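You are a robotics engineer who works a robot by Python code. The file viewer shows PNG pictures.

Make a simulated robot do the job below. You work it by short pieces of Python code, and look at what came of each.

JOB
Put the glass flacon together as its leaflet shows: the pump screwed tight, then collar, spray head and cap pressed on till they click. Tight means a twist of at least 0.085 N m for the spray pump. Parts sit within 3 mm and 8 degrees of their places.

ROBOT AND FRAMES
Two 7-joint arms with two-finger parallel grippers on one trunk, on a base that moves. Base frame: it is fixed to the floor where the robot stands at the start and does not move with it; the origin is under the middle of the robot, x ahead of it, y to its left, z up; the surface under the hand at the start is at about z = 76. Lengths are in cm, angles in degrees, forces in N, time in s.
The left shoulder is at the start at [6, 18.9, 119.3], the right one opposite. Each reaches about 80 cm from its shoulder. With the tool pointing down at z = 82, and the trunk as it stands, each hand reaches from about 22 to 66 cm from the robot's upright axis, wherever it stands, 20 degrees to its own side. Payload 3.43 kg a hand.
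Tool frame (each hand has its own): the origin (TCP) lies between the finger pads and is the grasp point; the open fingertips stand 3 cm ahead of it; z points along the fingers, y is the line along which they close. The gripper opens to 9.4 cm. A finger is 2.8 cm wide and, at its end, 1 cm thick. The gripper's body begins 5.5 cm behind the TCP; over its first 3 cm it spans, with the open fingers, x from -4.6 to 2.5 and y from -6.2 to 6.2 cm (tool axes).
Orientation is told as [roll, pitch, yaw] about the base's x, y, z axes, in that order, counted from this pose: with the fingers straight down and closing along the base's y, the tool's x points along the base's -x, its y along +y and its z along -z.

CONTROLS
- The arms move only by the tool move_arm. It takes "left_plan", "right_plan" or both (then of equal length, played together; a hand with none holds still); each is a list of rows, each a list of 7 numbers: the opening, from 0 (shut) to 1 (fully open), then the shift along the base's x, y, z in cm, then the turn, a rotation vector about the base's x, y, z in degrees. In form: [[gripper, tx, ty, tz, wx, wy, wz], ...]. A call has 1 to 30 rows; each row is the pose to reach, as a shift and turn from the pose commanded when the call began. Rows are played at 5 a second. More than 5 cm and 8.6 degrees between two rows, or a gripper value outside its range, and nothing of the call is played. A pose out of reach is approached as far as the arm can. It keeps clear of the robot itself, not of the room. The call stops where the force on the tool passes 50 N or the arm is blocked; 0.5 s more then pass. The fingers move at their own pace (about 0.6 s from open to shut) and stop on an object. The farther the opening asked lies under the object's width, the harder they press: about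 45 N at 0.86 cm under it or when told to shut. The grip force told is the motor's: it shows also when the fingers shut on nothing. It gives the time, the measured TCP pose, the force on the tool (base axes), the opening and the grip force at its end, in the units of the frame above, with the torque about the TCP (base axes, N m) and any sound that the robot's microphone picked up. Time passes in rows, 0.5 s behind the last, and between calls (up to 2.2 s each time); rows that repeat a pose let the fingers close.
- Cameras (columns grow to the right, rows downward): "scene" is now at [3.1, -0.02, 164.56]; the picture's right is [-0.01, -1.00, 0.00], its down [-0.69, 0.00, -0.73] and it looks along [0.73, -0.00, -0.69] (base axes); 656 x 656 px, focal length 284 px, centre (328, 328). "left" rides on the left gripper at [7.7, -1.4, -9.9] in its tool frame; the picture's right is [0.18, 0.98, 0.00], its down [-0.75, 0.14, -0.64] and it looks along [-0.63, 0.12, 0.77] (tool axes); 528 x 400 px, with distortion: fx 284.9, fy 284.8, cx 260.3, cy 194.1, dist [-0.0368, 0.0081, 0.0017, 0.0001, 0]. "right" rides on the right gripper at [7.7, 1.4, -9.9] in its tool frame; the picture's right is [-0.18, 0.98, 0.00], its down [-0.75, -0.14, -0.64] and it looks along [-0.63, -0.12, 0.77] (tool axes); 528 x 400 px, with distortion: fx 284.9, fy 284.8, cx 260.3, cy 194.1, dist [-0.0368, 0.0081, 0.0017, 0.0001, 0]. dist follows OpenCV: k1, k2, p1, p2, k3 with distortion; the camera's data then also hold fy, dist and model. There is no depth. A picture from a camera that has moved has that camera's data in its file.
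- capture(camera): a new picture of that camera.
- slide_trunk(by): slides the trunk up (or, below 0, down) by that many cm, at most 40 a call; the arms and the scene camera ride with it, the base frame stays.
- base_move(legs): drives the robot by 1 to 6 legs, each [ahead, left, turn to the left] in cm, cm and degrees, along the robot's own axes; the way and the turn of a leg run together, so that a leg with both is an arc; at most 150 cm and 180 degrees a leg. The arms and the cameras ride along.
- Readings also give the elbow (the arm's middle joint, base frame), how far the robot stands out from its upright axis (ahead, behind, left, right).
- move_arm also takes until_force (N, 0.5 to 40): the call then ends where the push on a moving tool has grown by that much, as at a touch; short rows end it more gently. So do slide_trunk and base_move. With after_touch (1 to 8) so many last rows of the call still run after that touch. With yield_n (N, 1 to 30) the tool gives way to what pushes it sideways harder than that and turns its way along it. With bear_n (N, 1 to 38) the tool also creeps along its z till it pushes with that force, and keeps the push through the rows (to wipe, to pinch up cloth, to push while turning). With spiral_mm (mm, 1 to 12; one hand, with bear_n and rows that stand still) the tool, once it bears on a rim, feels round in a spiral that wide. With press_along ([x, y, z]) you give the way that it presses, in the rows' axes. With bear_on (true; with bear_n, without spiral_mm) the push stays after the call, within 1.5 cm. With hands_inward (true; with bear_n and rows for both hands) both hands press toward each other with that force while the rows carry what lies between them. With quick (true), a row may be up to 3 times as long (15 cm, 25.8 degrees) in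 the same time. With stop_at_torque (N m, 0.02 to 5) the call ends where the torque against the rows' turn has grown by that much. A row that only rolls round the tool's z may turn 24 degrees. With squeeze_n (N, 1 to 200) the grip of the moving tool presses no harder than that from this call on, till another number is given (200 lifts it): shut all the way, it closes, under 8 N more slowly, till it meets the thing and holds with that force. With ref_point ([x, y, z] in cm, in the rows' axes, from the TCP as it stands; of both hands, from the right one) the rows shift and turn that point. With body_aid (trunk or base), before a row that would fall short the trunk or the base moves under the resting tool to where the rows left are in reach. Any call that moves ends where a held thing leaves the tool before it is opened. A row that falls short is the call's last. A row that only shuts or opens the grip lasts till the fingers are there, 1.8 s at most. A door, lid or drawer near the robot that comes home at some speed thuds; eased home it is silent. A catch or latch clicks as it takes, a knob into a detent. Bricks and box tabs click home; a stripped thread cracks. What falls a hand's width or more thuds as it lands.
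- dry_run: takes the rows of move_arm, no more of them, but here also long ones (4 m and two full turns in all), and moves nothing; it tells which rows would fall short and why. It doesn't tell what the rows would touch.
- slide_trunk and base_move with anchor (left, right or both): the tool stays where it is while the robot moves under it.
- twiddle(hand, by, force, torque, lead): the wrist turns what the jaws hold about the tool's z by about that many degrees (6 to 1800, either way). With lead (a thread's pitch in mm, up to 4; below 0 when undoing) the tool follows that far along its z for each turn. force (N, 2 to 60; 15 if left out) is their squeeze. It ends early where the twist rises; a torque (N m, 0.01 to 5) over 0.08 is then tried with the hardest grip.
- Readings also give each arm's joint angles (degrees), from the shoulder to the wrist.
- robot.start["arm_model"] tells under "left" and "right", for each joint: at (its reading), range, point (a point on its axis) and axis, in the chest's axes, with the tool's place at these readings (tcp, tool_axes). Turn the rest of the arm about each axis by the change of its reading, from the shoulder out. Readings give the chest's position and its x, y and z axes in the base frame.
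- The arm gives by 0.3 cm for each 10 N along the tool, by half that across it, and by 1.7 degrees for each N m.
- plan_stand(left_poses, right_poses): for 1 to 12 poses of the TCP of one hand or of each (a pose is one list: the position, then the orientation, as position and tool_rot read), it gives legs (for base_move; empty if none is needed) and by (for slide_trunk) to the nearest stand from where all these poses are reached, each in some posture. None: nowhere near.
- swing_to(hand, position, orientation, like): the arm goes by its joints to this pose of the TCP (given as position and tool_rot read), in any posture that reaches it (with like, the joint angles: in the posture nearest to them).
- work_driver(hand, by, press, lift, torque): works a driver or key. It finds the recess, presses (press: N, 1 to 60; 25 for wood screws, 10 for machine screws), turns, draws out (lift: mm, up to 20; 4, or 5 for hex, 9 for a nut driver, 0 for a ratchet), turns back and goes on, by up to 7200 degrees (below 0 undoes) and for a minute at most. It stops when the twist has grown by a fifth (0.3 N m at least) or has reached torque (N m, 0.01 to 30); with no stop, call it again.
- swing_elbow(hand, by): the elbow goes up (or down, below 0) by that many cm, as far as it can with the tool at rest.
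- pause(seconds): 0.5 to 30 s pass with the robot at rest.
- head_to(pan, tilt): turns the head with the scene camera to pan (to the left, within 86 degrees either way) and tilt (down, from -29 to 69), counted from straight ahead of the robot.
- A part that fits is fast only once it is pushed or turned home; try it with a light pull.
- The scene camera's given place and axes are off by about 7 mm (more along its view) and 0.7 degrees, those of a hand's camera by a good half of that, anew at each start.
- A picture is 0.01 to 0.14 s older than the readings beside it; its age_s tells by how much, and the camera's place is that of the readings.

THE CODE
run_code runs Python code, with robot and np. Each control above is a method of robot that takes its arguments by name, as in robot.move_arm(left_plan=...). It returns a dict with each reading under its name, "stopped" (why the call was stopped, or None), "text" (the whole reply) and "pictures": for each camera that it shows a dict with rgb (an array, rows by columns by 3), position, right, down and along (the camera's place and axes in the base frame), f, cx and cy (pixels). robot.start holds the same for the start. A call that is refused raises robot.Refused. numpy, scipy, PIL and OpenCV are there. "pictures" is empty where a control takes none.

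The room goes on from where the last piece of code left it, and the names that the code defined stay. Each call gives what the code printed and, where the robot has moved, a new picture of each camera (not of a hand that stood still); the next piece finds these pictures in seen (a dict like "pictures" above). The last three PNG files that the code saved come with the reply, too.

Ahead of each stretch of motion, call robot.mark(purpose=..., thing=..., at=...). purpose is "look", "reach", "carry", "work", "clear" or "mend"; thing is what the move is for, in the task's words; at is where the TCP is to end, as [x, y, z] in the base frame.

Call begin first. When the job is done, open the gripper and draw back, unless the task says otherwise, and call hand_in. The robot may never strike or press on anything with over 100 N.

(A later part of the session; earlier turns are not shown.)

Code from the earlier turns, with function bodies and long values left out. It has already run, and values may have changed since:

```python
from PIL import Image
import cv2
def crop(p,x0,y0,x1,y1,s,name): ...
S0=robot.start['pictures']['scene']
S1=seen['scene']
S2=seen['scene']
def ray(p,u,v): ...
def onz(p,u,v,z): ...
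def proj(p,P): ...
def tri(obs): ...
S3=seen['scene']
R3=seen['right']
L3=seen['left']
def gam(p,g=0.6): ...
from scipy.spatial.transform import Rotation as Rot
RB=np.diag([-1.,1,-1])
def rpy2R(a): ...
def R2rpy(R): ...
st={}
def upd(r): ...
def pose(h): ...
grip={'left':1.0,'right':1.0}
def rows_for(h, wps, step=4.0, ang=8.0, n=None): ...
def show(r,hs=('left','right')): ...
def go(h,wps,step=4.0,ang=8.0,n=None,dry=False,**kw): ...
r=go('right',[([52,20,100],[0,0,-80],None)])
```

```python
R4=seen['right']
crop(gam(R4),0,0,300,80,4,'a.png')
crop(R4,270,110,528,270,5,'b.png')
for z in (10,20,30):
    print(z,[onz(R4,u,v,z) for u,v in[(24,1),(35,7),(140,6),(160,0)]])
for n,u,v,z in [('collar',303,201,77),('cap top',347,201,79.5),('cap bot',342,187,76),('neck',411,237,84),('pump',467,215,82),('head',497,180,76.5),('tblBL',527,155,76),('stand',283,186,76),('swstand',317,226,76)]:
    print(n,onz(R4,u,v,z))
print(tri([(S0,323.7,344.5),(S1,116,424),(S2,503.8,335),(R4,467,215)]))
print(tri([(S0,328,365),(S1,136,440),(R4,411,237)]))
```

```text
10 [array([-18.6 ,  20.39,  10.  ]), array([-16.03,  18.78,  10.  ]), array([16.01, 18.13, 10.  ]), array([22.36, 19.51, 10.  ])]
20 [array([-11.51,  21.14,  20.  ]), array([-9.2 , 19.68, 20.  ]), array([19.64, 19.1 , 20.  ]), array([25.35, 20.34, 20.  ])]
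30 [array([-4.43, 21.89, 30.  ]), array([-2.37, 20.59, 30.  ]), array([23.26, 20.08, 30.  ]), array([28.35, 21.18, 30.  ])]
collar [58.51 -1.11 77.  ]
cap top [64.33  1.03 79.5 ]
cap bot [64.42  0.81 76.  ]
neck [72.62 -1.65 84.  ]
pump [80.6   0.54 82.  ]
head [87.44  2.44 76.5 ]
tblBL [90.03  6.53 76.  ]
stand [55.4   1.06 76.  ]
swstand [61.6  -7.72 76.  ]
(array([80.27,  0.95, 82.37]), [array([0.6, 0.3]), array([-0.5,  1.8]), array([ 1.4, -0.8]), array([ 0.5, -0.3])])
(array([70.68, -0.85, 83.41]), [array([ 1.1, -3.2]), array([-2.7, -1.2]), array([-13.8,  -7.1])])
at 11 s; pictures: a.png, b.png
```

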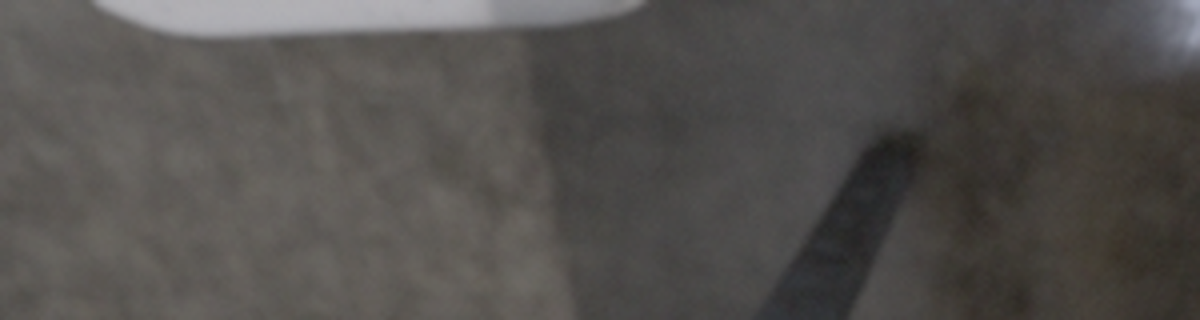

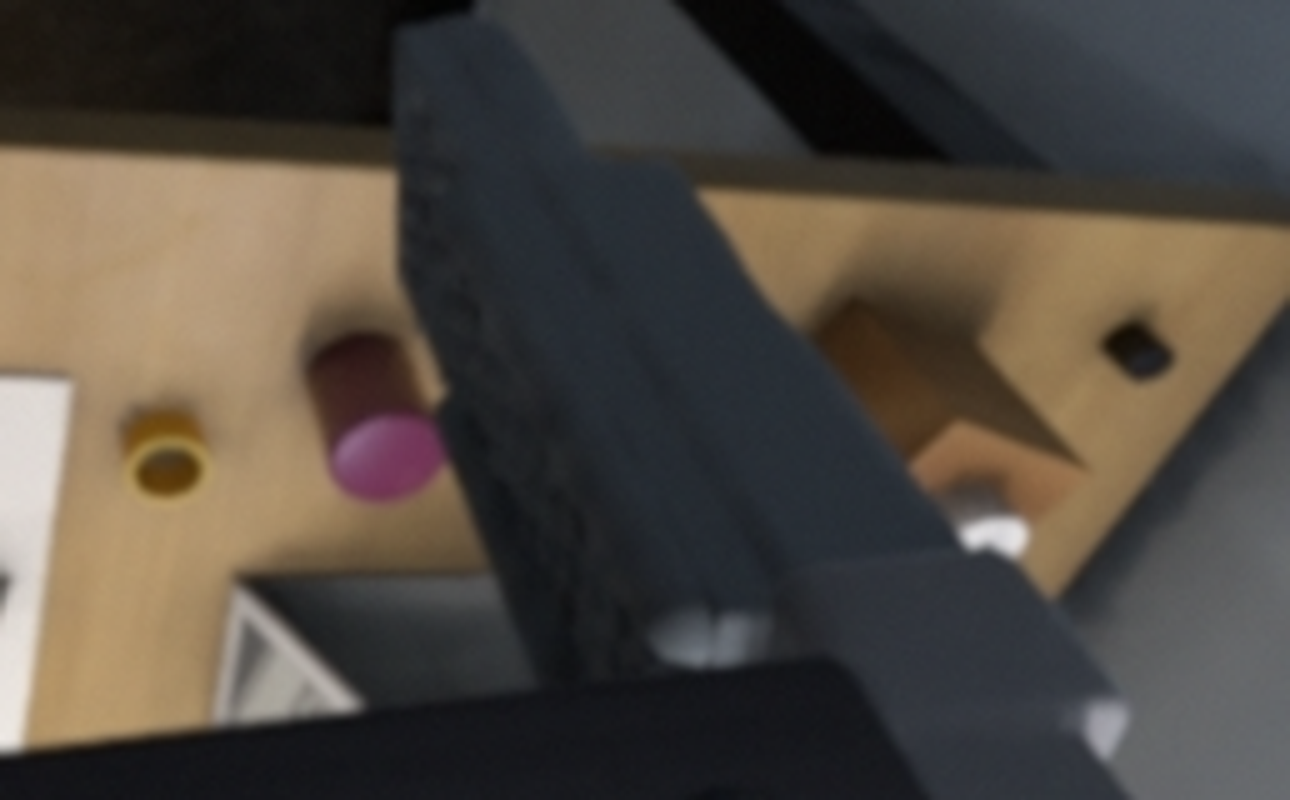

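```python
robot.mark(purpose="reach", thing="flacon parts", at=[74,11.9,100])
r=upd(robot.base_move(legs=[[21.8,-8.0,0]]))
print(r['text'])
```

```text
time: 13.6
left_position: [71.26, 49.35, 95.21]
left_tool_rot: [0.1, 0.2, -0.4]
left_contact_force: [0.0, 0.2, -1.3]
left_torque: [0.0, 0.02, 0.03]
left_gripper_width: 9.4
left_grip_force: 0.0
left_joint angles: [-2.3, 26.6, 27.5, 105.7, 0.0, 20.2, 2.3]
left_elbow: [58.22, 49.74, 139.63]
right_position: [74.11, 11.62, 99.99]
right_tool_rot: [-0.4, 0.1, -79.9]
right_contact_force: [0.6, 0.7, 0.0]
right_torque: [0.01, 0.02, -0.04]
right_gripper_width: 9.39
right_grip_force: 0.1
right_joint angles: [2.0, 27.0, 19.0, 103.1, 0.1, 31.0, 77.4]
right_elbow: [57.26, 12.6, 142.0]
trunk travel left (down, up): [-76.5, 22.5]
robot x, y, heading: [30.38, 32.21, -0.0]
stands out: [50.5, 26.2, 26.7, 26.7]
chest position: [30.57, 32.19, 119.29]
chest axes: [[1.0, -0.0078, -0.003], [0.0078, 1.0, 0.0003], [0.003, -0.0004, 1.0]]
head pan, tilt: [-40.1, 48.1]
at 14 s; pictures: scene, right, left
```

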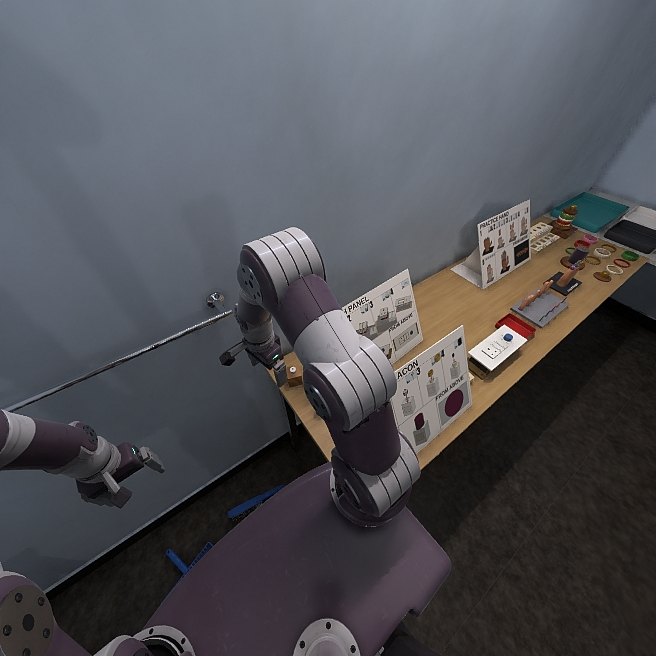

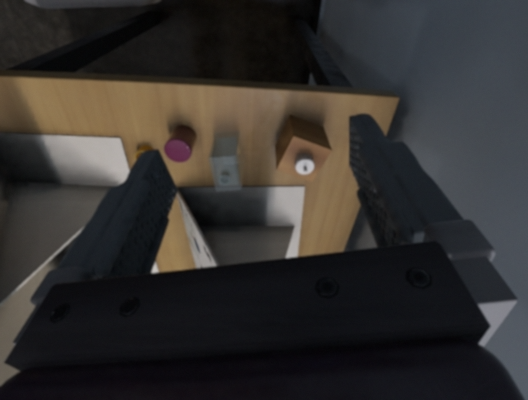

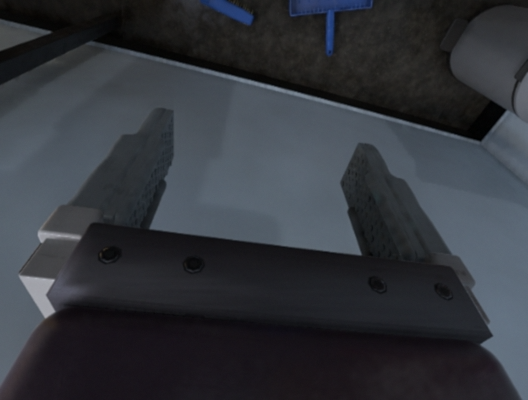

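```python
def cap(c,n=6):
    acc=None
    for i in range(n):
        r=robot.capture(camera=c);p=r['pictures'][c]
        acc=p['rgb'].astype(float) if acc is None else acc+p['rgb']
    p=dict(p);p['f32']=(acc/n).astype(np.float32);p['rgb']=np.clip(acc/n+.5,0,255).astype(np.uint8)
    upd(r)
    if c!='scene':
        p['tp'],p['tR']=pose(c);p['w']=st[c+'_gripper_width']
    p['st']=dict(st)
    return p
r=robot.capture(camera='right');print(r['text'],r.keys())
R5=cap('right')
print({k:v for k,v in R5.items() if k not in('rgb','f32','st')})
def zoom(p,cx,cy,w,h,s,name,g=1.0,pts=None,grid=10):
    x0,y0=int(cx-w/2),int(cy-h/2)
    src=p.get('f32',p['rgb'].astype(np.float32))
    M=np.array([[s,0,-x0*s],[0,s,-y0*s]],float)
    im=cv2.warpAffine(src,M,(int(w*s),int(h*s)),flags=cv2.INTER_CUBIC)
    im=(255*(np.clip(im,0,255)/255)**g).astype(np.uint8).copy()
    if grid:
        for x in range((x0//grid+1)*grid,x0+w,grid):
            X=int((x-x0)*s);cv2.line(im,(X,0),(X,8),(255,255,0),1);cv2.putText(im,str(x),(X-12,20),0,0.38,(255,255,0),1)
            for y in range((y0//grid+1)*grid,y0+h,grid): cv2.circle(im,(X,int((y-y0)*s)),1,(255,255,0),-1)
        for y in range((y0//grid+1)*grid,y0+h,grid):
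            Y=int((y-y0)*s);cv2.putText(im,str(y),(0,Y+4),0,0.38,(255,255,0),1)
    if pts is not None:
        for q in np.reshape(pts,(-1,2)): cv2.circle(im,(int(round((q[0]-x0)*s)),int(round((q[1]-y0)*s))),1,(0,255,0),-1)
    Image.fromarray(im).save(name)
zoom(R5,235,155,220,110,6,'a.png',0.8)
zoom(R5,226,163,70,70,13,'b.png',0.8)
zoom(R5,303,150,70,80,12,'c.png',0.8)
```

```text
taken dict_keys(['stopped', 'text', 'taken', 'pictures'])
{'position': array([ 74.32,  19.45, 109.89]), 'right': array([ 1.  , -0.01, -0.01]), 'down': array([-0.01, -0.77,  0.64]), 'along': array([-0.01, -0.64, -0.77]), 'f': 284.9, 'cx': 260.3, 'cy': 194.1, 'fy': 284.8, 'dist': array([-0.04,  0.01,  0.  ,  0.  ,  0.  ]), 'model': 'radial', 'age_s': 0.055, 'tp': array([74.11, 11.62, 99.99]), 'tR': array([[-0.18,  0.98, -0.01],
       [ 0.98,  0.18,  0.  ],
       [ 0.  , -0.01, -1.  ]]), 'w': 9.39}
at 14 s; pictures: a.png, b.png, c.png
```

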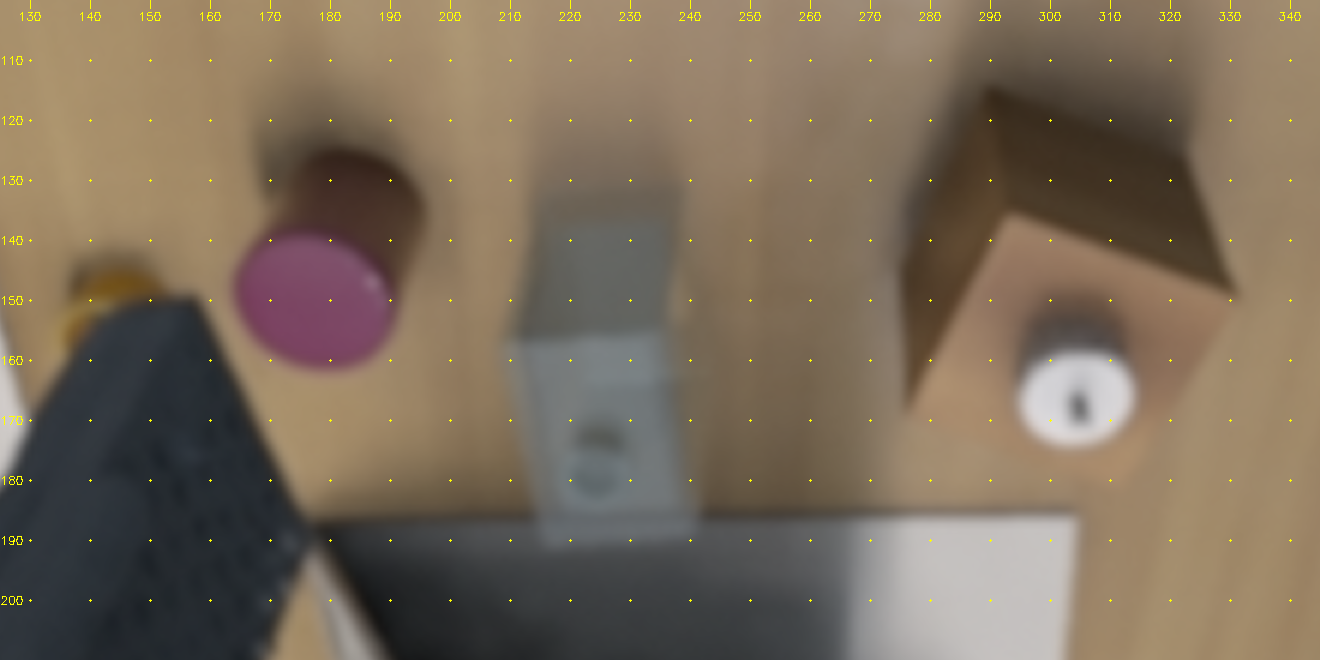

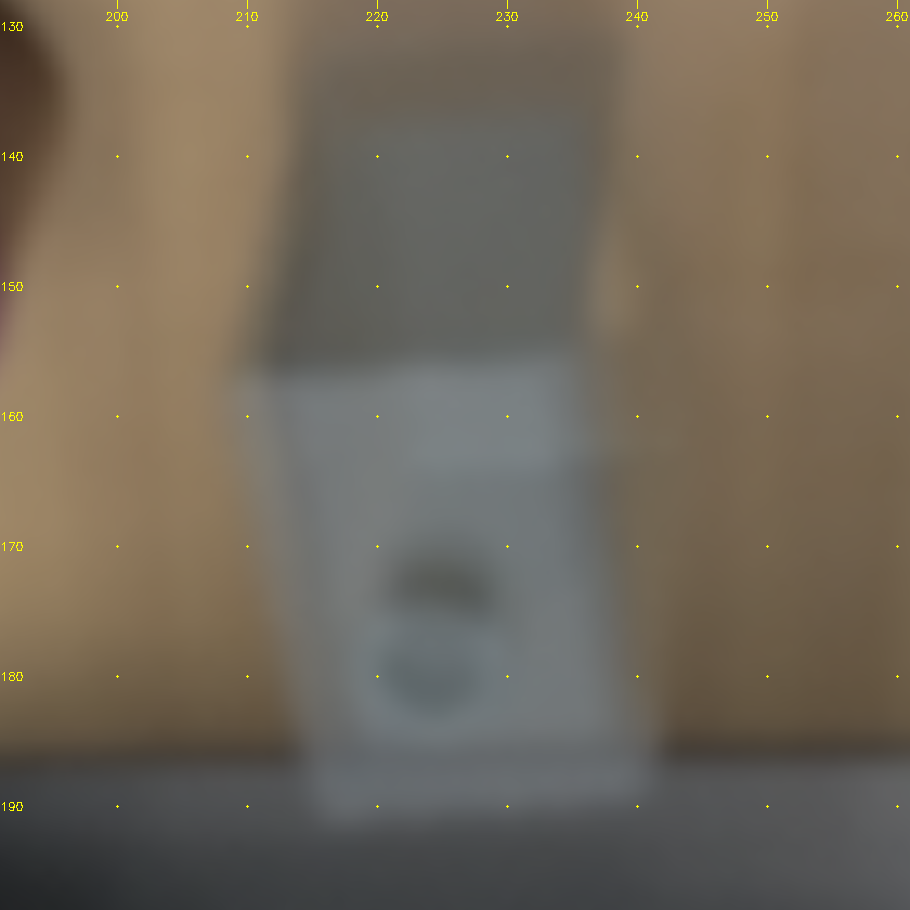

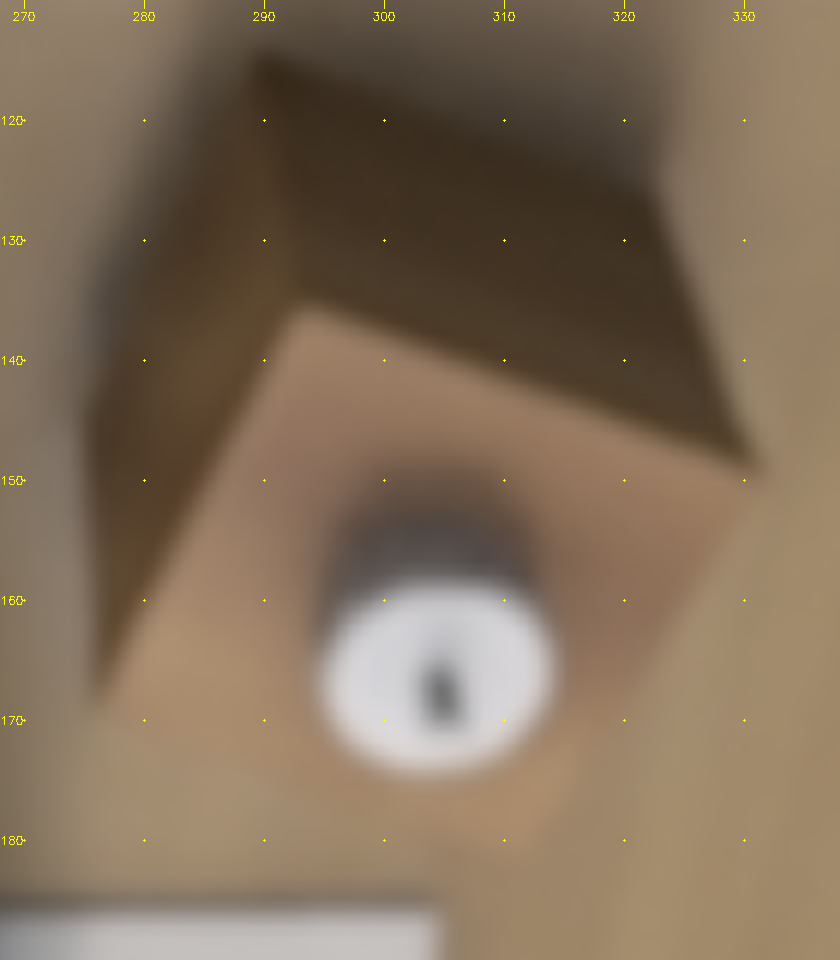

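```python
np.set_printoptions(precision=3,suppress=True)
print('pump top',tri([(R5,304.5,166.3),(R4,468.3,217.3)]))
print('cap top',tri([(R5,177.5,150.3),(R4,347.3,201.4)]))
print('blk bot a',tri([(R5,289,114),(R4,441.5,169.5)]))
print('blk bot b',tri([(R5,322.8,126.5),(R4,466,179)]))
print('blk top a',tri([(R5,293,135),(R4,462,194)]))
print('blk top b',tri([(R5,332,149.3),(R4,488,203.7)]))
print('tbl',tri([(R5,399,98),(R4,528,154)]))
print('stand',tri([(R5,121,138),(R4,284.3,186)]))
for z in (76,):
    print([onz(R5,u,v,z) for u,v in[(215,137.5),(237.5,136.3)]])
for z in (80,80.5,81):
    print([onz(R5,u,v,z) for u,v in[(208.7,157),(235.5,155),(241.8,189.3),(215.3,191.8)]])
for z in (81,81.5,82): print(onz(R5,224,180,z),onz(R5,304.5,166.3,z),onz(R5,314.2,166,z)-onz(R5,294.8,166.6,z))
print(onz(R5,164,149,79.5)-onz(R5,191.3,151,79.5))
S5=seen['scene']
print('rail',tri([(S0,293,269),(S3,221,261),(S5,233,312)]),tri([(S0,289,260),(S3,210,251),(S5,215,299)]))
```

```text
pump top (array([78.812,  2.058, 84.152]), [array([ 0.4, -1.1]), array([-0.4,  0.9])])
cap top (array([64.013,  1.809, 80.44 ]), [array([-0. ,  0.1]), array([ 0. , -0.1])])
blk bot a (array([77.441,  4.988, 77.44 ]), [array([ 0.1, -0.3]), array([-0.1,  0.2])])
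blk bot b (array([81.713,  3.327, 77.46 ]), [array([ 0.1, -0.2]), array([-0.1,  0.2])])
blk top a (array([77.466,  4.985, 82.774]), [array([ 0. , -0.1]), array([-0.,  0.])])
blk top b (array([81.91 ,  3.115, 82.576]), [array([ 0.1, -0.2]), array([-0.1,  0.1])])
tbl (array([91.5  ,  5.879, 74.718]), [array([ 0.1, -0.2]), array([-0.1,  0.1])])
stand (array([55.534,  1.546, 76.629]), [array([ 0. , -0.1]), array([-0. ,  0.1])])
[array([67.883,  1.084, 76.   ]), array([70.896,  1.23 , 76.   ])]
[array([67.56 ,  0.563, 80.   ]), array([70.896,  0.818, 80.   ]), array([71.385, -4.596, 80.   ]), array([67.756, -5.004, 80.   ])]
[array([67.674,  0.879, 80.5  ]), array([70.953,  1.13 , 80.5  ]), array([71.434, -4.194, 80.5  ]), array([67.866, -4.595, 80.5  ])]
[array([67.787,  1.195, 81.   ]), array([71.011,  1.441, 81.   ]), array([71.483, -3.791, 81.   ]), array([67.976, -4.186, 81.   ])]
[69.301 -2.258 81.   ] [79.332 -0.237 81.   ] [2.363 0.075 0.   ]
[69.388 -1.882 81.5  ] [79.245  0.104 81.5  ] [2.322 0.073 0.   ]
[69.475 -1.506 82.   ] [79.159  0.445 82.   ] [2.281 0.072 0.   ]
[-3.345  0.33   0.   ]
rail (array([ 86.973,  11.667, 112.124]), [array([-0.8,  1.8]), array([ 1.2, -0.8]), array([-1.6, -1.6])]) (array([ 92.093,  13.11 , 113.403]), [array([ 0. , -0.2]), array([-0.6,  0.2]), array([ 0.8, -0. ])])
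at 14 s; pictures: none, as the robot has not moved
```

```python
go('left',[([69.2,2.2,79.3],[0,75,93.5],0.5)],dry=True)
L5=cap('left')
robot.mark(purpose="reach", thing="flacon and pump", at=[74.1,11.6,92])
r=upd(robot.slide_trunk(by=-8));show(r)
R6=cap('right')
go('left',[([69.2,2.2,79.3],[0,75,93.5],0.5)],dry=True)
zoom(R6,250,190,260,170,5,'a.png',0.8)
```

```text
15 every row is in reach
t 15.1 stopped: None []
  left [71.03, 49.36, 87.23] [0.1, 0.1, -0.4] F [-0.1, 0.1, 0.0] T [-0.03, 0.01, 0.01] w 9.4 gf 0.0 q [-2.3, 26.5, 27.7, 105.8, 0.0, 20.1, 2.3]
  right [74.09, 11.77, 91.95] [-0.2, 0.1, -79.9] F [0.1, 0.2, 0.5] T [0.01, -0.01, -0.01] w 9.39 gf 0.2 q [2.0, 27.0, 19.1, 103.1, 0.2, 30.9, 77.4]
15 every row is in reach
at 15 s; pictures: scene, right, left, a.png
```

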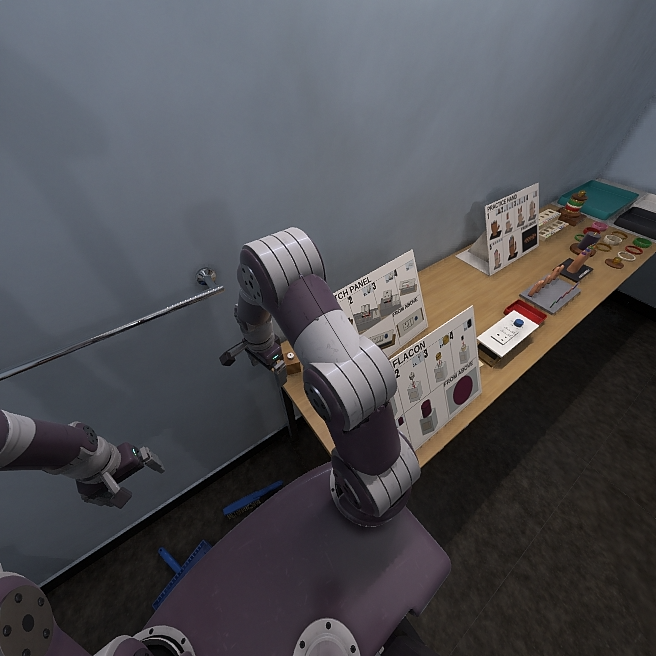

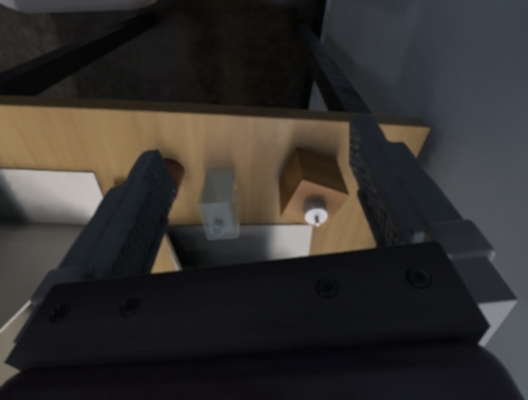

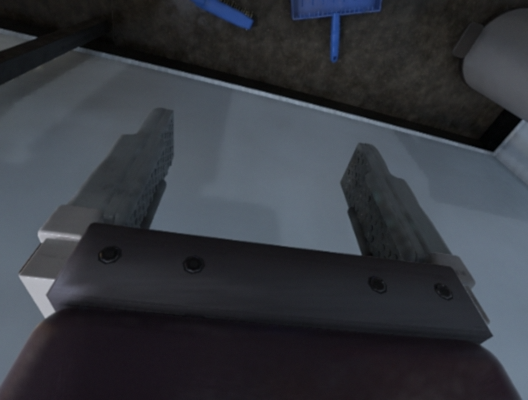

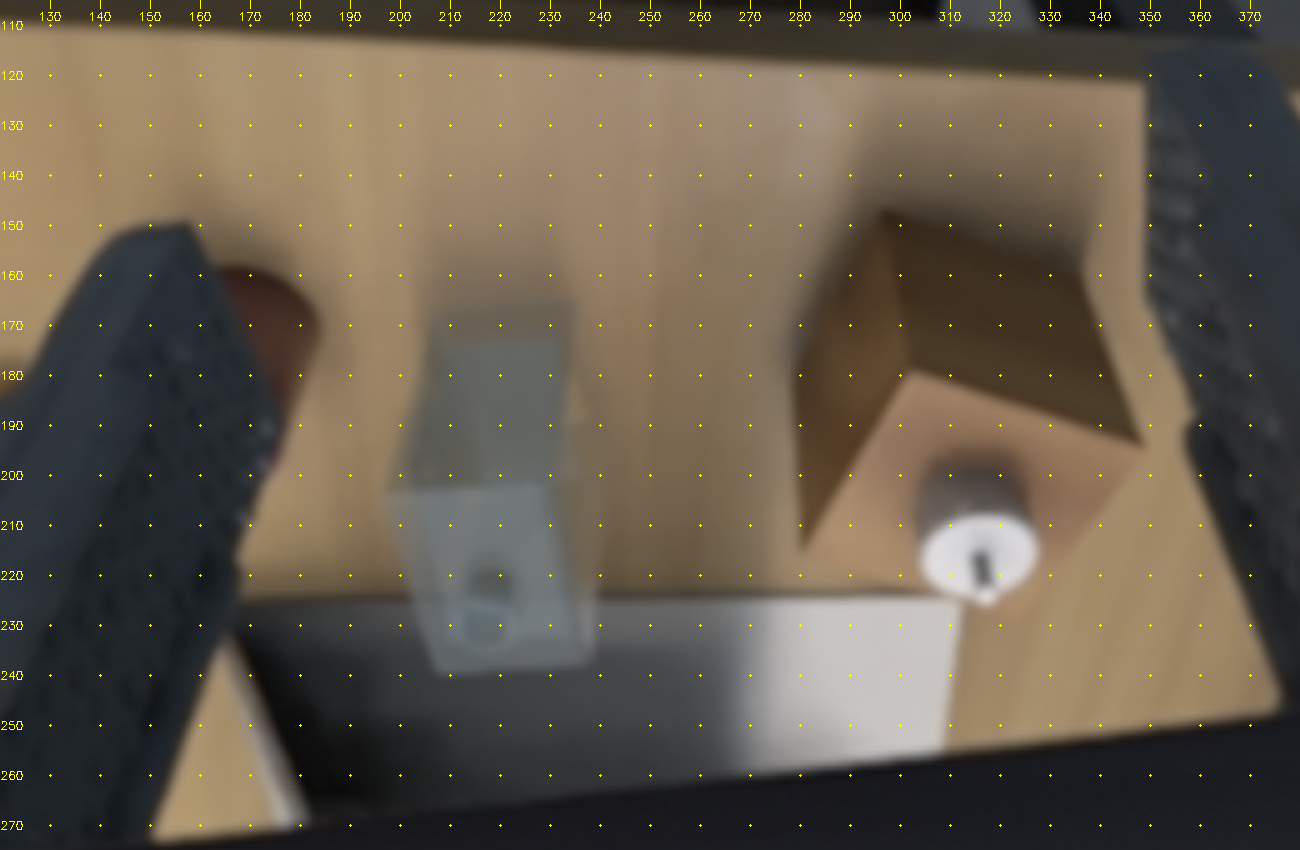

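```python
for n,a,b in [('pump',(304.5,166.3),(315.8,215.8)),('blk bot a',(289,114),(295.5,146.3)),('blk bot b',(322.8,126.5),(336.5,159)),('blk top a',(293,135),(302.3,178.8)),('blk top b',(332,149.3),(349.7,194.7)),('blk top c',(276,169.5),(280.5,216.5)),
 ('fl a',(208.7,157),(197,203.5)),('fl b',(235.5,155),(230.5,201)),('fl c',(241.8,189.3),(238.7,237.7)),('fl d',(215.3,191.8),(207,240)),('neck',(224,180),(217,230)),('sw',(304.5,185.5),(312.5,224))]:
    print(n,tri([(R5,*a),(R6,*b)]))
def enh(p,cx,cy,w,h,s,name,pts=None,lo=1,hi=99,grid=10):
    f=p['f32'];x0,y0=max(0,int(cx-w/2)),max(0,int(cy-h/2));sub=f[y0:y0+h,x0:x0+w]
    a=np.percentile(sub,lo,axis=(0,1));b=np.percentile(sub,hi,axis=(0,1))
    zoom({'rgb':p['rgb'],'f32':((f-a)/(b-a)*255).astype(np.float32)},cx,cy,w,h,s,name,1.0,pts,grid)
enh(R6,218,200,70,90,11,'a.png')
```

```text
pump (array([78.954,  1.374, 83.35 ]), [array([ 0.3, -0.1]), array([-0.3,  0. ])])
blk bot a (array([77.593,  4.339, 76.042]), [array([ 0.2, -0.1]), array([-0.3,  0. ])])
blk bot b (array([82.216,  2.387, 75.55 ]), [array([ 0.6, -0.3]), array([-0.7,  0.3])])
blk top a (array([77.592,  4.601, 82.047]), [array([ 0.4, -0.1]), array([-0.5,  0.1])])
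blk top b (array([82.039,  2.87 , 82.188]), [array([ 0.2, -0.1]), array([-0.3,  0.1])])
blk top c (array([75.848,  0.044, 82.045]), [array([ 0.3, -0. ]), array([-0.4,  0. ])])
fl a (array([68.049,  1.939, 82.176]), [array([-0., -0.]), array([ 0.1, -0. ])])
fl b (array([71.145,  2.05 , 81.982]), [array([0.2, 0. ]), array([-0.2, -0. ])])
fl c (array([71.622, -2.847, 82.176]), [array([0.2, 0. ]), array([-0.2, -0. ])])
fl d (array([68.226, -3.359, 82.017]), [array([0.2, 0. ]), array([-0.2, -0. ])])
neck (array([69.692, -0.72 , 83.055]), [array([0.3, 0. ]), array([-0.4, -0.1])])
sw (array([80.43 , -6.675, 76.583]), [array([ 0.2, -0.1]), array([-0.3,  0. ])])
at 15 s; pictures: a.png
```

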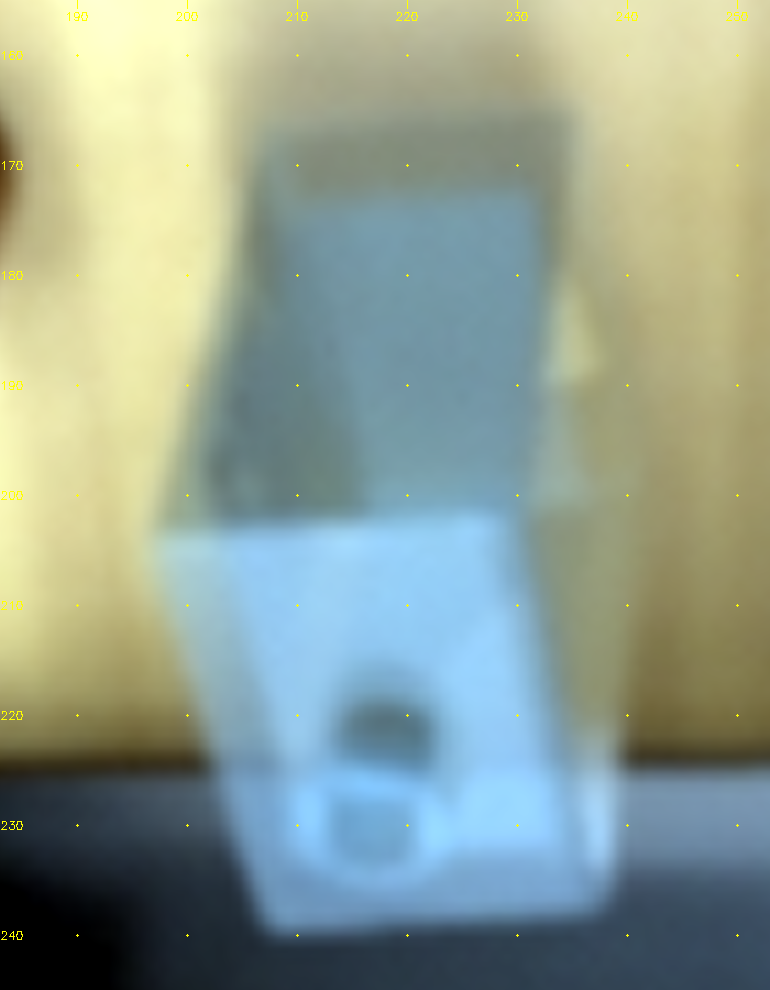

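```python
AM=robot.start['arm_model']
def fk(h,q):
    m=AM[h];R=np.eye(3);t=np.zeros(3);pts=[]
    for i in range(7):
        a=np.array(m['axis'][i]);a/=np.linalg.norm(a);p=np.array(m['point'][i])
        pts.append(R@p+t)
        Ri=Rot.from_rotvec(a*np.radians(q[i]-m['at'][i])).as_matrix()
        t=t+R@(p-Ri@p);R=R@Ri
    C=np.array(st['chest axes']).T;c=np.array(st['chest position'])
    return C@(R@np.array(m['tcp'])+t)+c, C@R@np.array(m['tool_axes']).T, np.array([C@x+c for x in pts])
from scipy.optimize import least_squares
def ik(h,P,rpy,q0,q3=None):
    Rt=rpy2R(rpy) if np.ndim(rpy)==1 else rpy;rg=np.array(AM[h]['range'])
    def f(q):
        p,R,_=fk(h,q);e=list(p-P)+list(Rot.from_matrix(R@Rt.T).as_rotvec(degrees=True)*.5)+list((q-q0)*1e-4)
        if q3 is not None:e.append((q[2]-q3)*.01)
        return e
    s=least_squares(f,np.clip(q0,rg[:,0]+.1,rg[:,1]-.1),bounds=(rg[:,0],rg[:,1]));return np.round(s.x,1),round(float(np.linalg.norm(s.fun[:6])),2)
print(fk('left',st['left_joint angles'])[0],st['left_position'])
for P in ([68.9,12,82],[69.5,3,79.6]):
  for q5,q6,q7 in((100,40,0),(-100,40,0),(60,-60,150),(-60,-60,150),(60,-60,-150)):
    for q3 in(0,30,60):
        q,e=ik('left',np.array(P),[0,75,93.5],np.array([-30,50,q3,70,q5,q6,q7.]),q3)
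        if e<.3: print(P,q,e)
go('left',[([68.9,12,82],[0,75,93.5],0.5),([69.5,3,79.6],None,None)],dry=True)
go('right',[([77,5,92],[0,0,-40],0.7),([79,1.4,91],[0,0,0],.45)],dry=True)
```

```text
Traceback (most recent call last):
  File "code16", line 23
    q,e=ik('left',np.array(P),[0,75,93.5],np.array([-30,50,q3,70,q5,q6,q7.]),q3)
                                                                          ^
SyntaxError: invalid syntax
at 15 s; pictures: none, as the robot has not moved
```

```python
AM=robot.start['arm_model']
def fk(h,q):
    m=AM[h];R=np.eye(3);t=np.zeros(3);pts=[]
    for i in range(7):
        a=np.array(m['axis'][i]);a/=np.linalg.norm(a);p=np.array(m['point'][i])
        pts.append(R@p+t)
        Ri=Rot.from_rotvec(a*np.radians(q[i]-m['at'][i])).as_matrix()
        t=t+R@(p-Ri@p);R=R@Ri
    C=np.array(st['chest axes']).T;c=np.array(st['chest position'])
    return C@(R@np.array(m['tcp'])+t)+c, C@R@np.array(m['tool_axes']).T, np.array([C@x+c for x in pts])
from scipy.optimize import least_squares
def ik(h,P,rpy,q0,q3=None):
    Rt=rpy2R(rpy) if np.ndim(rpy)==1 else rpy;rg=np.array(AM[h]['range']);q0=np.array(q0,float)
    def f(q):
        p,R,_=fk(h,q);e=list(p-P)+list(Rot.from_matrix(R@Rt.T).as_rotvec(degrees=True)*.5)+list((q-q0)*1e-4)
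        if q3 is not None:e.append((q[2]-q3)*.01)
        return e
    s=least_squares(f,np.clip(q0,rg[:,0]+.1,rg[:,1]-.1),bounds=(rg[:,0],rg[:,1]),max_nfev=60);return np.round(s.x,1),round(float(np.linalg.norm(s.fun[:6])),2)
print(fk('left',st['left_joint angles'])[0],st['left_position'])
for P in ([68.9,12,82],[69.5,3,79.6]):
  for q5,q6,q7 in((100,40,0),(-100,40,0),(60,-60,150),(-60,-60,150),(60,-60,-150)):
    for q3 in(0,40):
        q,e=ik('left',np.array(P),[0,75,93.5],[-30,50,q3,70,q5,q6,q7],q3)
        print(P,q,e)
go('left',[([68.9,12,82],[0,75,93.5],0.5),([69.5,3,79.6],None,None)],dry=True)
go('right',[([77,5,92],[0,0,-40],0.7),([79,1.4,91],[0,0,0],.45)],dry=True)
```

```text
[70.817 49.425 87.357] [71.03, 49.36, 87.23]
[68.9, 12, 82] [-32.4  46.6  95.    2.5 111.4  55.   34.5] 1.3
[68.9, 12, 82] [-32.4  46.6  95.    2.5 111.4  55.   34.5] 1.3
[68.9, 12, 82] [ -63.9   30.4   95.    31.1 -164.    45.8  -17.8] 18.73
[68.9, 12, 82] [ -63.9   30.4   95.    31.1 -164.    45.8  -17.8] 18.73
[68.9, 12, 82] [-32.1  85.  -12.1 110.3 -50.2 -77.5 172. ] 3.39
[68.9, 12, 82] [-32.1  84.5 -11.2 109.9 -50.2 -77.5 172. ] 3.39
[68.9, 12, 82] [-32.1  85.  -12.1 110.3 -50.2 -77.5 172. ] 3.39
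[68.9, 12, 82] [-32.1  84.5 -11.2 109.9 -50.2 -77.5 172. ] 3.39
[68.9, 12, 82] [ -31.2   61.    37.    72.9  -57.3  -69.9 -172. ] 0.06
[68.9, 12, 82] [ -31.2   59.6   40.    70.6  -57.4  -69.6 -171.5] 0.0
[69.5, 3, 79.6] [-41.2  65.6  57.5  26.1 123.7  55.   26.2] 0.05
[69.5, 3, 79.6] [-41.2  65.5  57.9  25.7 123.7  55.   26.3] 0.02
[69.5, 3, 79.6] [ -64.    51.    87.2    2.  -164.    27.9  -21.1] 16.21
[69.5, 3, 79.6] [ -64.    50.9   87.3    2.  -164.    27.9  -21.1] 16.21
[69.5, 3, 79.6] [-43.8  90.  -12.2  97.2 -36.7 -71.4 172. ] 6.52
[69.5, 3, 79.6] [-43.8  89.7 -11.7  96.9 -36.7 -71.4 172. ] 6.52
[69.5, 3, 79.6] [-43.8  90.  -12.2  97.2 -36.7 -71.4 172. ] 6.52
[69.5, 3, 79.6] [-43.8  89.7 -11.7  96.9 -36.7 -71.4 172. ] 6.52
[69.5, 3, 79.6] [ -41.1   86.3    0.    77.8  -49.3  -64.2 -167.6] 0.0
[69.5, 3, 79.6] [ -41.1   69.7   40.    46.8  -52.5  -59.3 -160.9] 0.0
18 left hand would fall short: row 11, 12, 13, 14, 15, 16, 17, 18 (row 11: joint 6 at its end (1 is at the shoulder); short by 0.8 cm and 3.0 degrees; another posture of the arm reaches the last pose; with body_aid the robot looks for a place from which the rows are in reach)
10 every row is in reach
at 15 s; pictures: scene
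```

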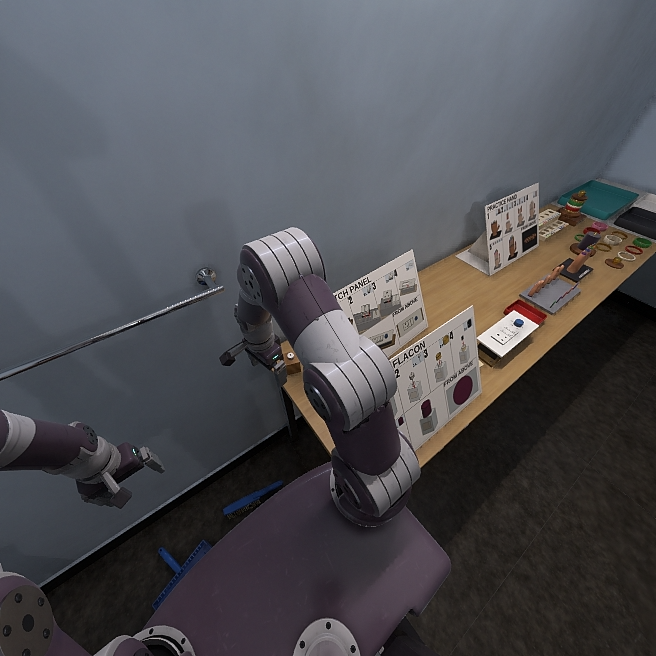

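```python
for tilt in (15,20,25):
  for P in ([69.1,10,82],[69.3,6,80.2],[69.5,3,80.2]):
    for q5,q6,q7,q3 in((100,40,0,60),(-60,-60,-150,40)):
        q,e=ik('left',np.array(P),[0,90-tilt,93.5],[-30,50,q3,70,q5,q6,q7],q3)
        print(tilt,P,q,e)
print(onz(R5,176.5,188,76.2),onz(R4,317,225,76.2),onz(R3,67,235,76.2))
print(tri([(S0,347.3,311.5),(S1,117,372.5),(S2,565,319)]),onz(S0,347.3,311.5,100))
for x in (64,68,72):
    o,d=ray(R5,200,267);print(o+d*(x-o[0])/d[0])
o,d=ray(R5,197,267);print('y-7.5',o+d*(-7.5-o[1])/d[1])
```

```text
15 [69.1, 10, 82] [-34.1  48.9  92.6   2.  113.   55.   34.6] 0.44
15 [69.1, 10, 82] [ -33.6   60.4   40.    67.1  -55.9  -67.7 -169.3] 0.0
15 [69.3, 6, 80.2] [-38.2  59.   74.5  13.  119.   55.   30. ] 0.01
15 [69.3, 6, 80.2] [ -38.2   66.1   40.    55.7  -53.3  -63.4 -164.9] 0.0
15 [69.5, 3, 80.2] [-41.1  63.7  60.   24.6 123.2  54.6  27. ] 0.0
15 [69.5, 3, 80.2] [ -41.1   68.4   40.    48.2  -52.4  -59.4 -161. ] 0.0
20 [69.1, 10, 82] [-34.3  44.4  77.7  30.1 115.7  55.   26.5] 0.02
20 [69.1, 10, 82] [ -34.3   57.4   40.    69.1  -56.7  -62.1 -168. ] 0.0
20 [69.3, 6, 80.2] [-38.7  56.5  60.   37.4 121.4  54.   23.6] 0.0
20 [69.3, 6, 80.2] [ -38.7   63.    40.    58.   -54.6  -58.  -163.6] 0.0
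20 [69.5, 3, 80.2] [-41.7  60.2  60.   27.8 120.5  49.8  29.1] 0.0
20 [69.5, 3, 80.2] [ -41.6   65.3   40.    50.5  -54.3  -54.1 -159.3] 0.0
25 [69.1, 10, 82] [-35.1  46.2  60.   52.5 118.2  53.1  20.7] 0.0
25 [69.1, 10, 82] [ -35.1   54.5   40.    70.6  -57.9  -56.3 -166.1] 0.0
25 [69.3, 6, 80.2] [-39.4  53.5  60.   39.3 118.7  48.7  26.3] 0.0
25 [69.3, 6, 80.2] [ -39.4   60.3   40.    59.5  -56.4  -52.3 -161.5] 0.0
25 [69.5, 3, 80.2] [-42.3  57.2  60.   29.8 116.9  44.7  32.4] 0.0
25 [69.5, 3, 80.2] [ -42.3   62.6   40.    52.1  -56.8  -48.6 -156.8] 0.0
[61.086 -7.318 76.2  ] [61.517 -7.264 76.2  ] [62.216 -7.245 76.2  ]
(array([82.198, -7.746, 98.062]), [array([ 0.6, -0.3]), array([0.7, 1.6]), array([ 0.6, -1.4])]) [ 79.739  -7.302 100.   ]
[ 64.    -18.787  82.28 ]
[68.    -3.967 92.981]
[ 72.     10.854 103.683]
y-7.5 [66.703 -7.5   90.431]
at 15 s; pictures: none, as the robot has not moved
```

```python
qa=np.array(st['left_joint angles'])
for P in ([68.9,11,83],[68.9,12,84]):
    qb,e=ik('left',np.array(P),[0,73,93.5],[-30,50,50,70,-60,-60,-150],50);print(qb,e)
for s in np.linspace(0,1,11):
    p,R,pts=fk('left',qa+(qb-qa)*s)
    print(round(s,1),p.round(1),(p+R@[0,0,3]).round(1),(p+R@[7.7,-1.4,-9.9]).round(1),pts[5].round(1))
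print(onz(L5,100,35,0),onz(L5,480,128,0))
```

```text
[ -32.8   52.3   50.    63.2  -57.9  -64.8 -167.3] 0.0
[ -31.5   49.9   50.    66.5  -58.9  -65.6 -167.9] 0.0
0.0 [70.8 49.4 87.4] [70.8 49.4 84.4] [63.1 48.1 97.3] [ 70.9  49.4 107.9]
0.1 [74.3 47.7 85.9] [74.8 47.8 82.9] [65.5 49.8 94.7] [ 71.5  47.6 106.2]
0.2 [77.5 45.1 84.8] [78.3 45.  81.9] [69.2 50.6 92.6] [ 71.9  45.7 104.5]
0.3 [80.  41.6 84. ] [81.2 41.3 81.2] [73.6 49.8 91.1] [ 72.1  43.8 102.8]
0.4 [81.7 37.4 83.4] [83.1 36.7 80.8] [78.  47.2 90.4] [ 72.1  41.9 101. ]
0.5 [82.3 32.7 83.1] [83.8 31.6 80.7] [81.4 42.8 90.5] [71.9 40.  99.2]
0.6 [81.7 27.8 82.9] [83.3 26.2 80.8] [83.1 37.3 91.1] [71.5 38.1 97.3]
0.7 [80.  22.9 83. ] [81.4 21.  81.2] [82.5 31.3 92.1] [70.8 36.3 95.5]
0.8 [77.2 18.5 83.2] [78.3 16.2 81.7] [79.8 25.9 93.1] [70.  34.6 93.7]
0.9 [73.4 14.8 83.6] [74.1 12.1 82.3] [75.4 21.7 93.9] [68.9 33.  91.8]
1.0 [68.9 12.  84. ] [69.1  9.1 83.2] [69.9 19.3 94.3] [67.7 31.5 90. ]
[91.164 -1.244  0.   ] [ 98.908 145.932   0.   ]
at 15 s; pictures: none, as the robot has not moved
```

```python
robot.mark(purpose="reach", thing="spray pump", at=[79,1.4,90.5])
r=go('right',[([76.5,5.5,92],[0,0,-45],1.0)])
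R7=cap('right')
r=go('right',[([79,1.4,90.5],[0,0,0],0.6)])
R8=cap('right')
zoom(R7,264,150,528,300,2.5,'a.png',0.8,grid=20)
zoom(R8,264,150,528,300,2.5,'b.png',0.8,grid=20)
```

```text
t 16.5 stopped: None []
  right [76.44, 5.36, 92.23] [0.1, 0.1, -44.8] F [-0.4, -0.7, 0.7] T [-0.01, 0.02, -0.03] w 9.39 gf 0.1 q [10.7, 31.7, 17.1, 96.1, 0.2, 35.1, 33.6]
t 18.0 stopped: None []
  right [78.99, 1.35, 90.2] [0.1, 0.1, -0.4] F [0.6, -0.1, 0.4] T [0.0, -0.03, -0.04] w 5.61 gf 0.1 q [15.0, 39.2, 15.5, 87.3, 0.0, 38.0, -15.1]
at 18 s; pictures: scene, right, a.png, b.png
```

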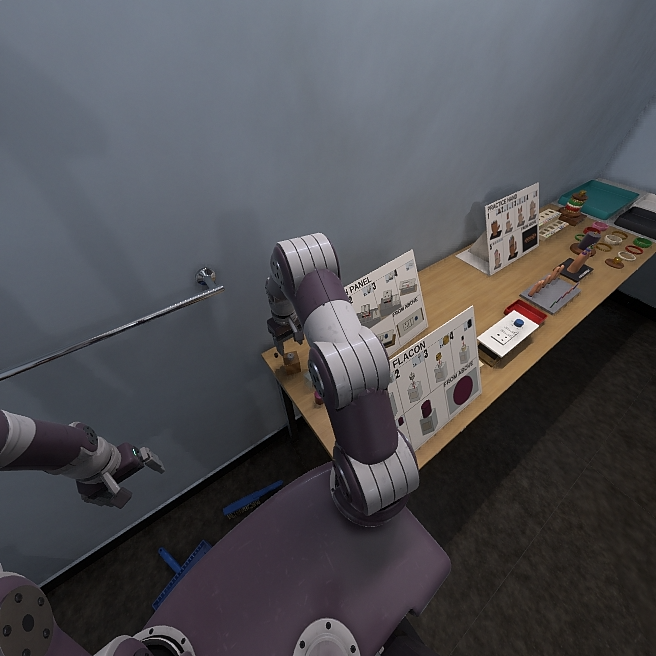

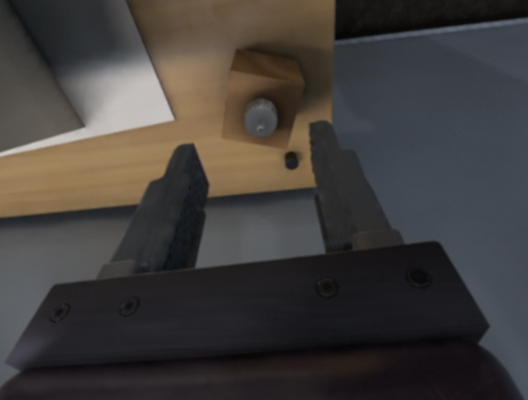

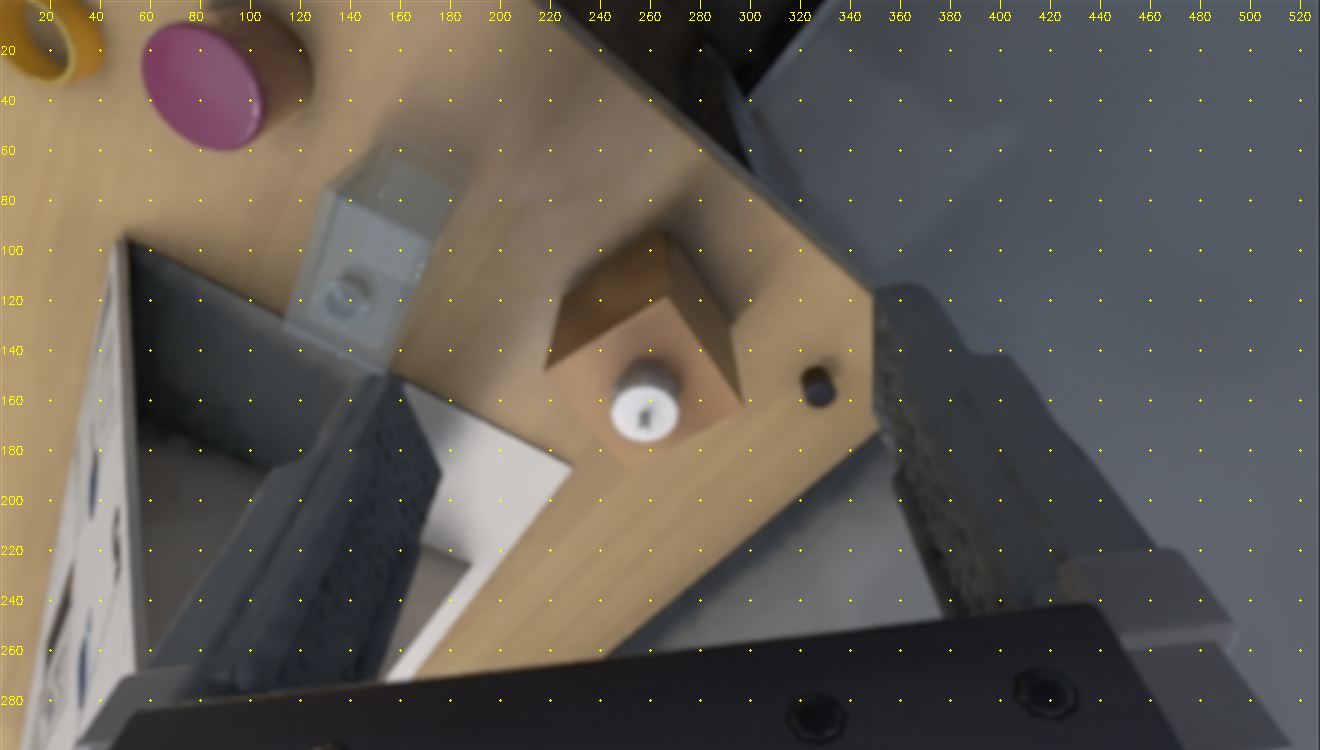

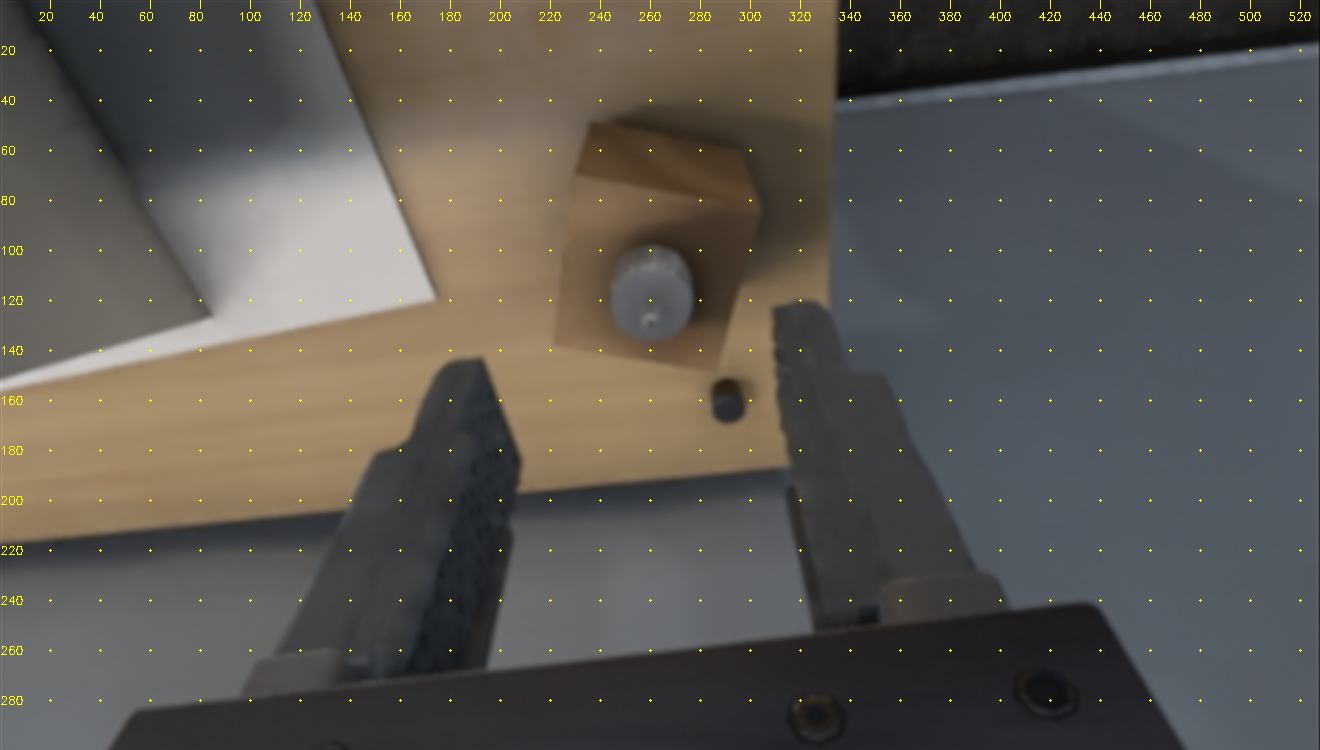

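```python
robot.mark(purpose="reach", thing="glass flacon", at=[68.9,12,84])
r=upd(robot.swing_to(hand='left',position=[68.9,12,84],orientation=[0,73,93.5],like=[-31.5,50,50,66.5,-59,-65.6,-167.9]));show(r)
L8=cap('left')
zoom(L8,264,150,528,300,2.5,'a.png',0.8,grid=20)
```

```text
t 21.7 stopped: None []
  left [68.81, 11.97, 83.94] [0.0, 72.9, 93.8] F [0.0, 0.0, -0.5] T [-0.03, -0.01, 0.0] w 9.4 gf 0.0 q [-31.5, 49.1, 50.4, 67.3, -58.5, -65.7, -168.4]
  right [79.02, 1.34, 90.22] [0.0, 0.2, -0.1] F [-0.5, -0.2, 0.2] T [-0.03, 0.01, 0.03] w 5.61 gf 0.1 q [15.0, 39.5, 14.5, 87.9, 0.0, 38.1, -15.2]
at 22 s; pictures: scene, left, a.png
```

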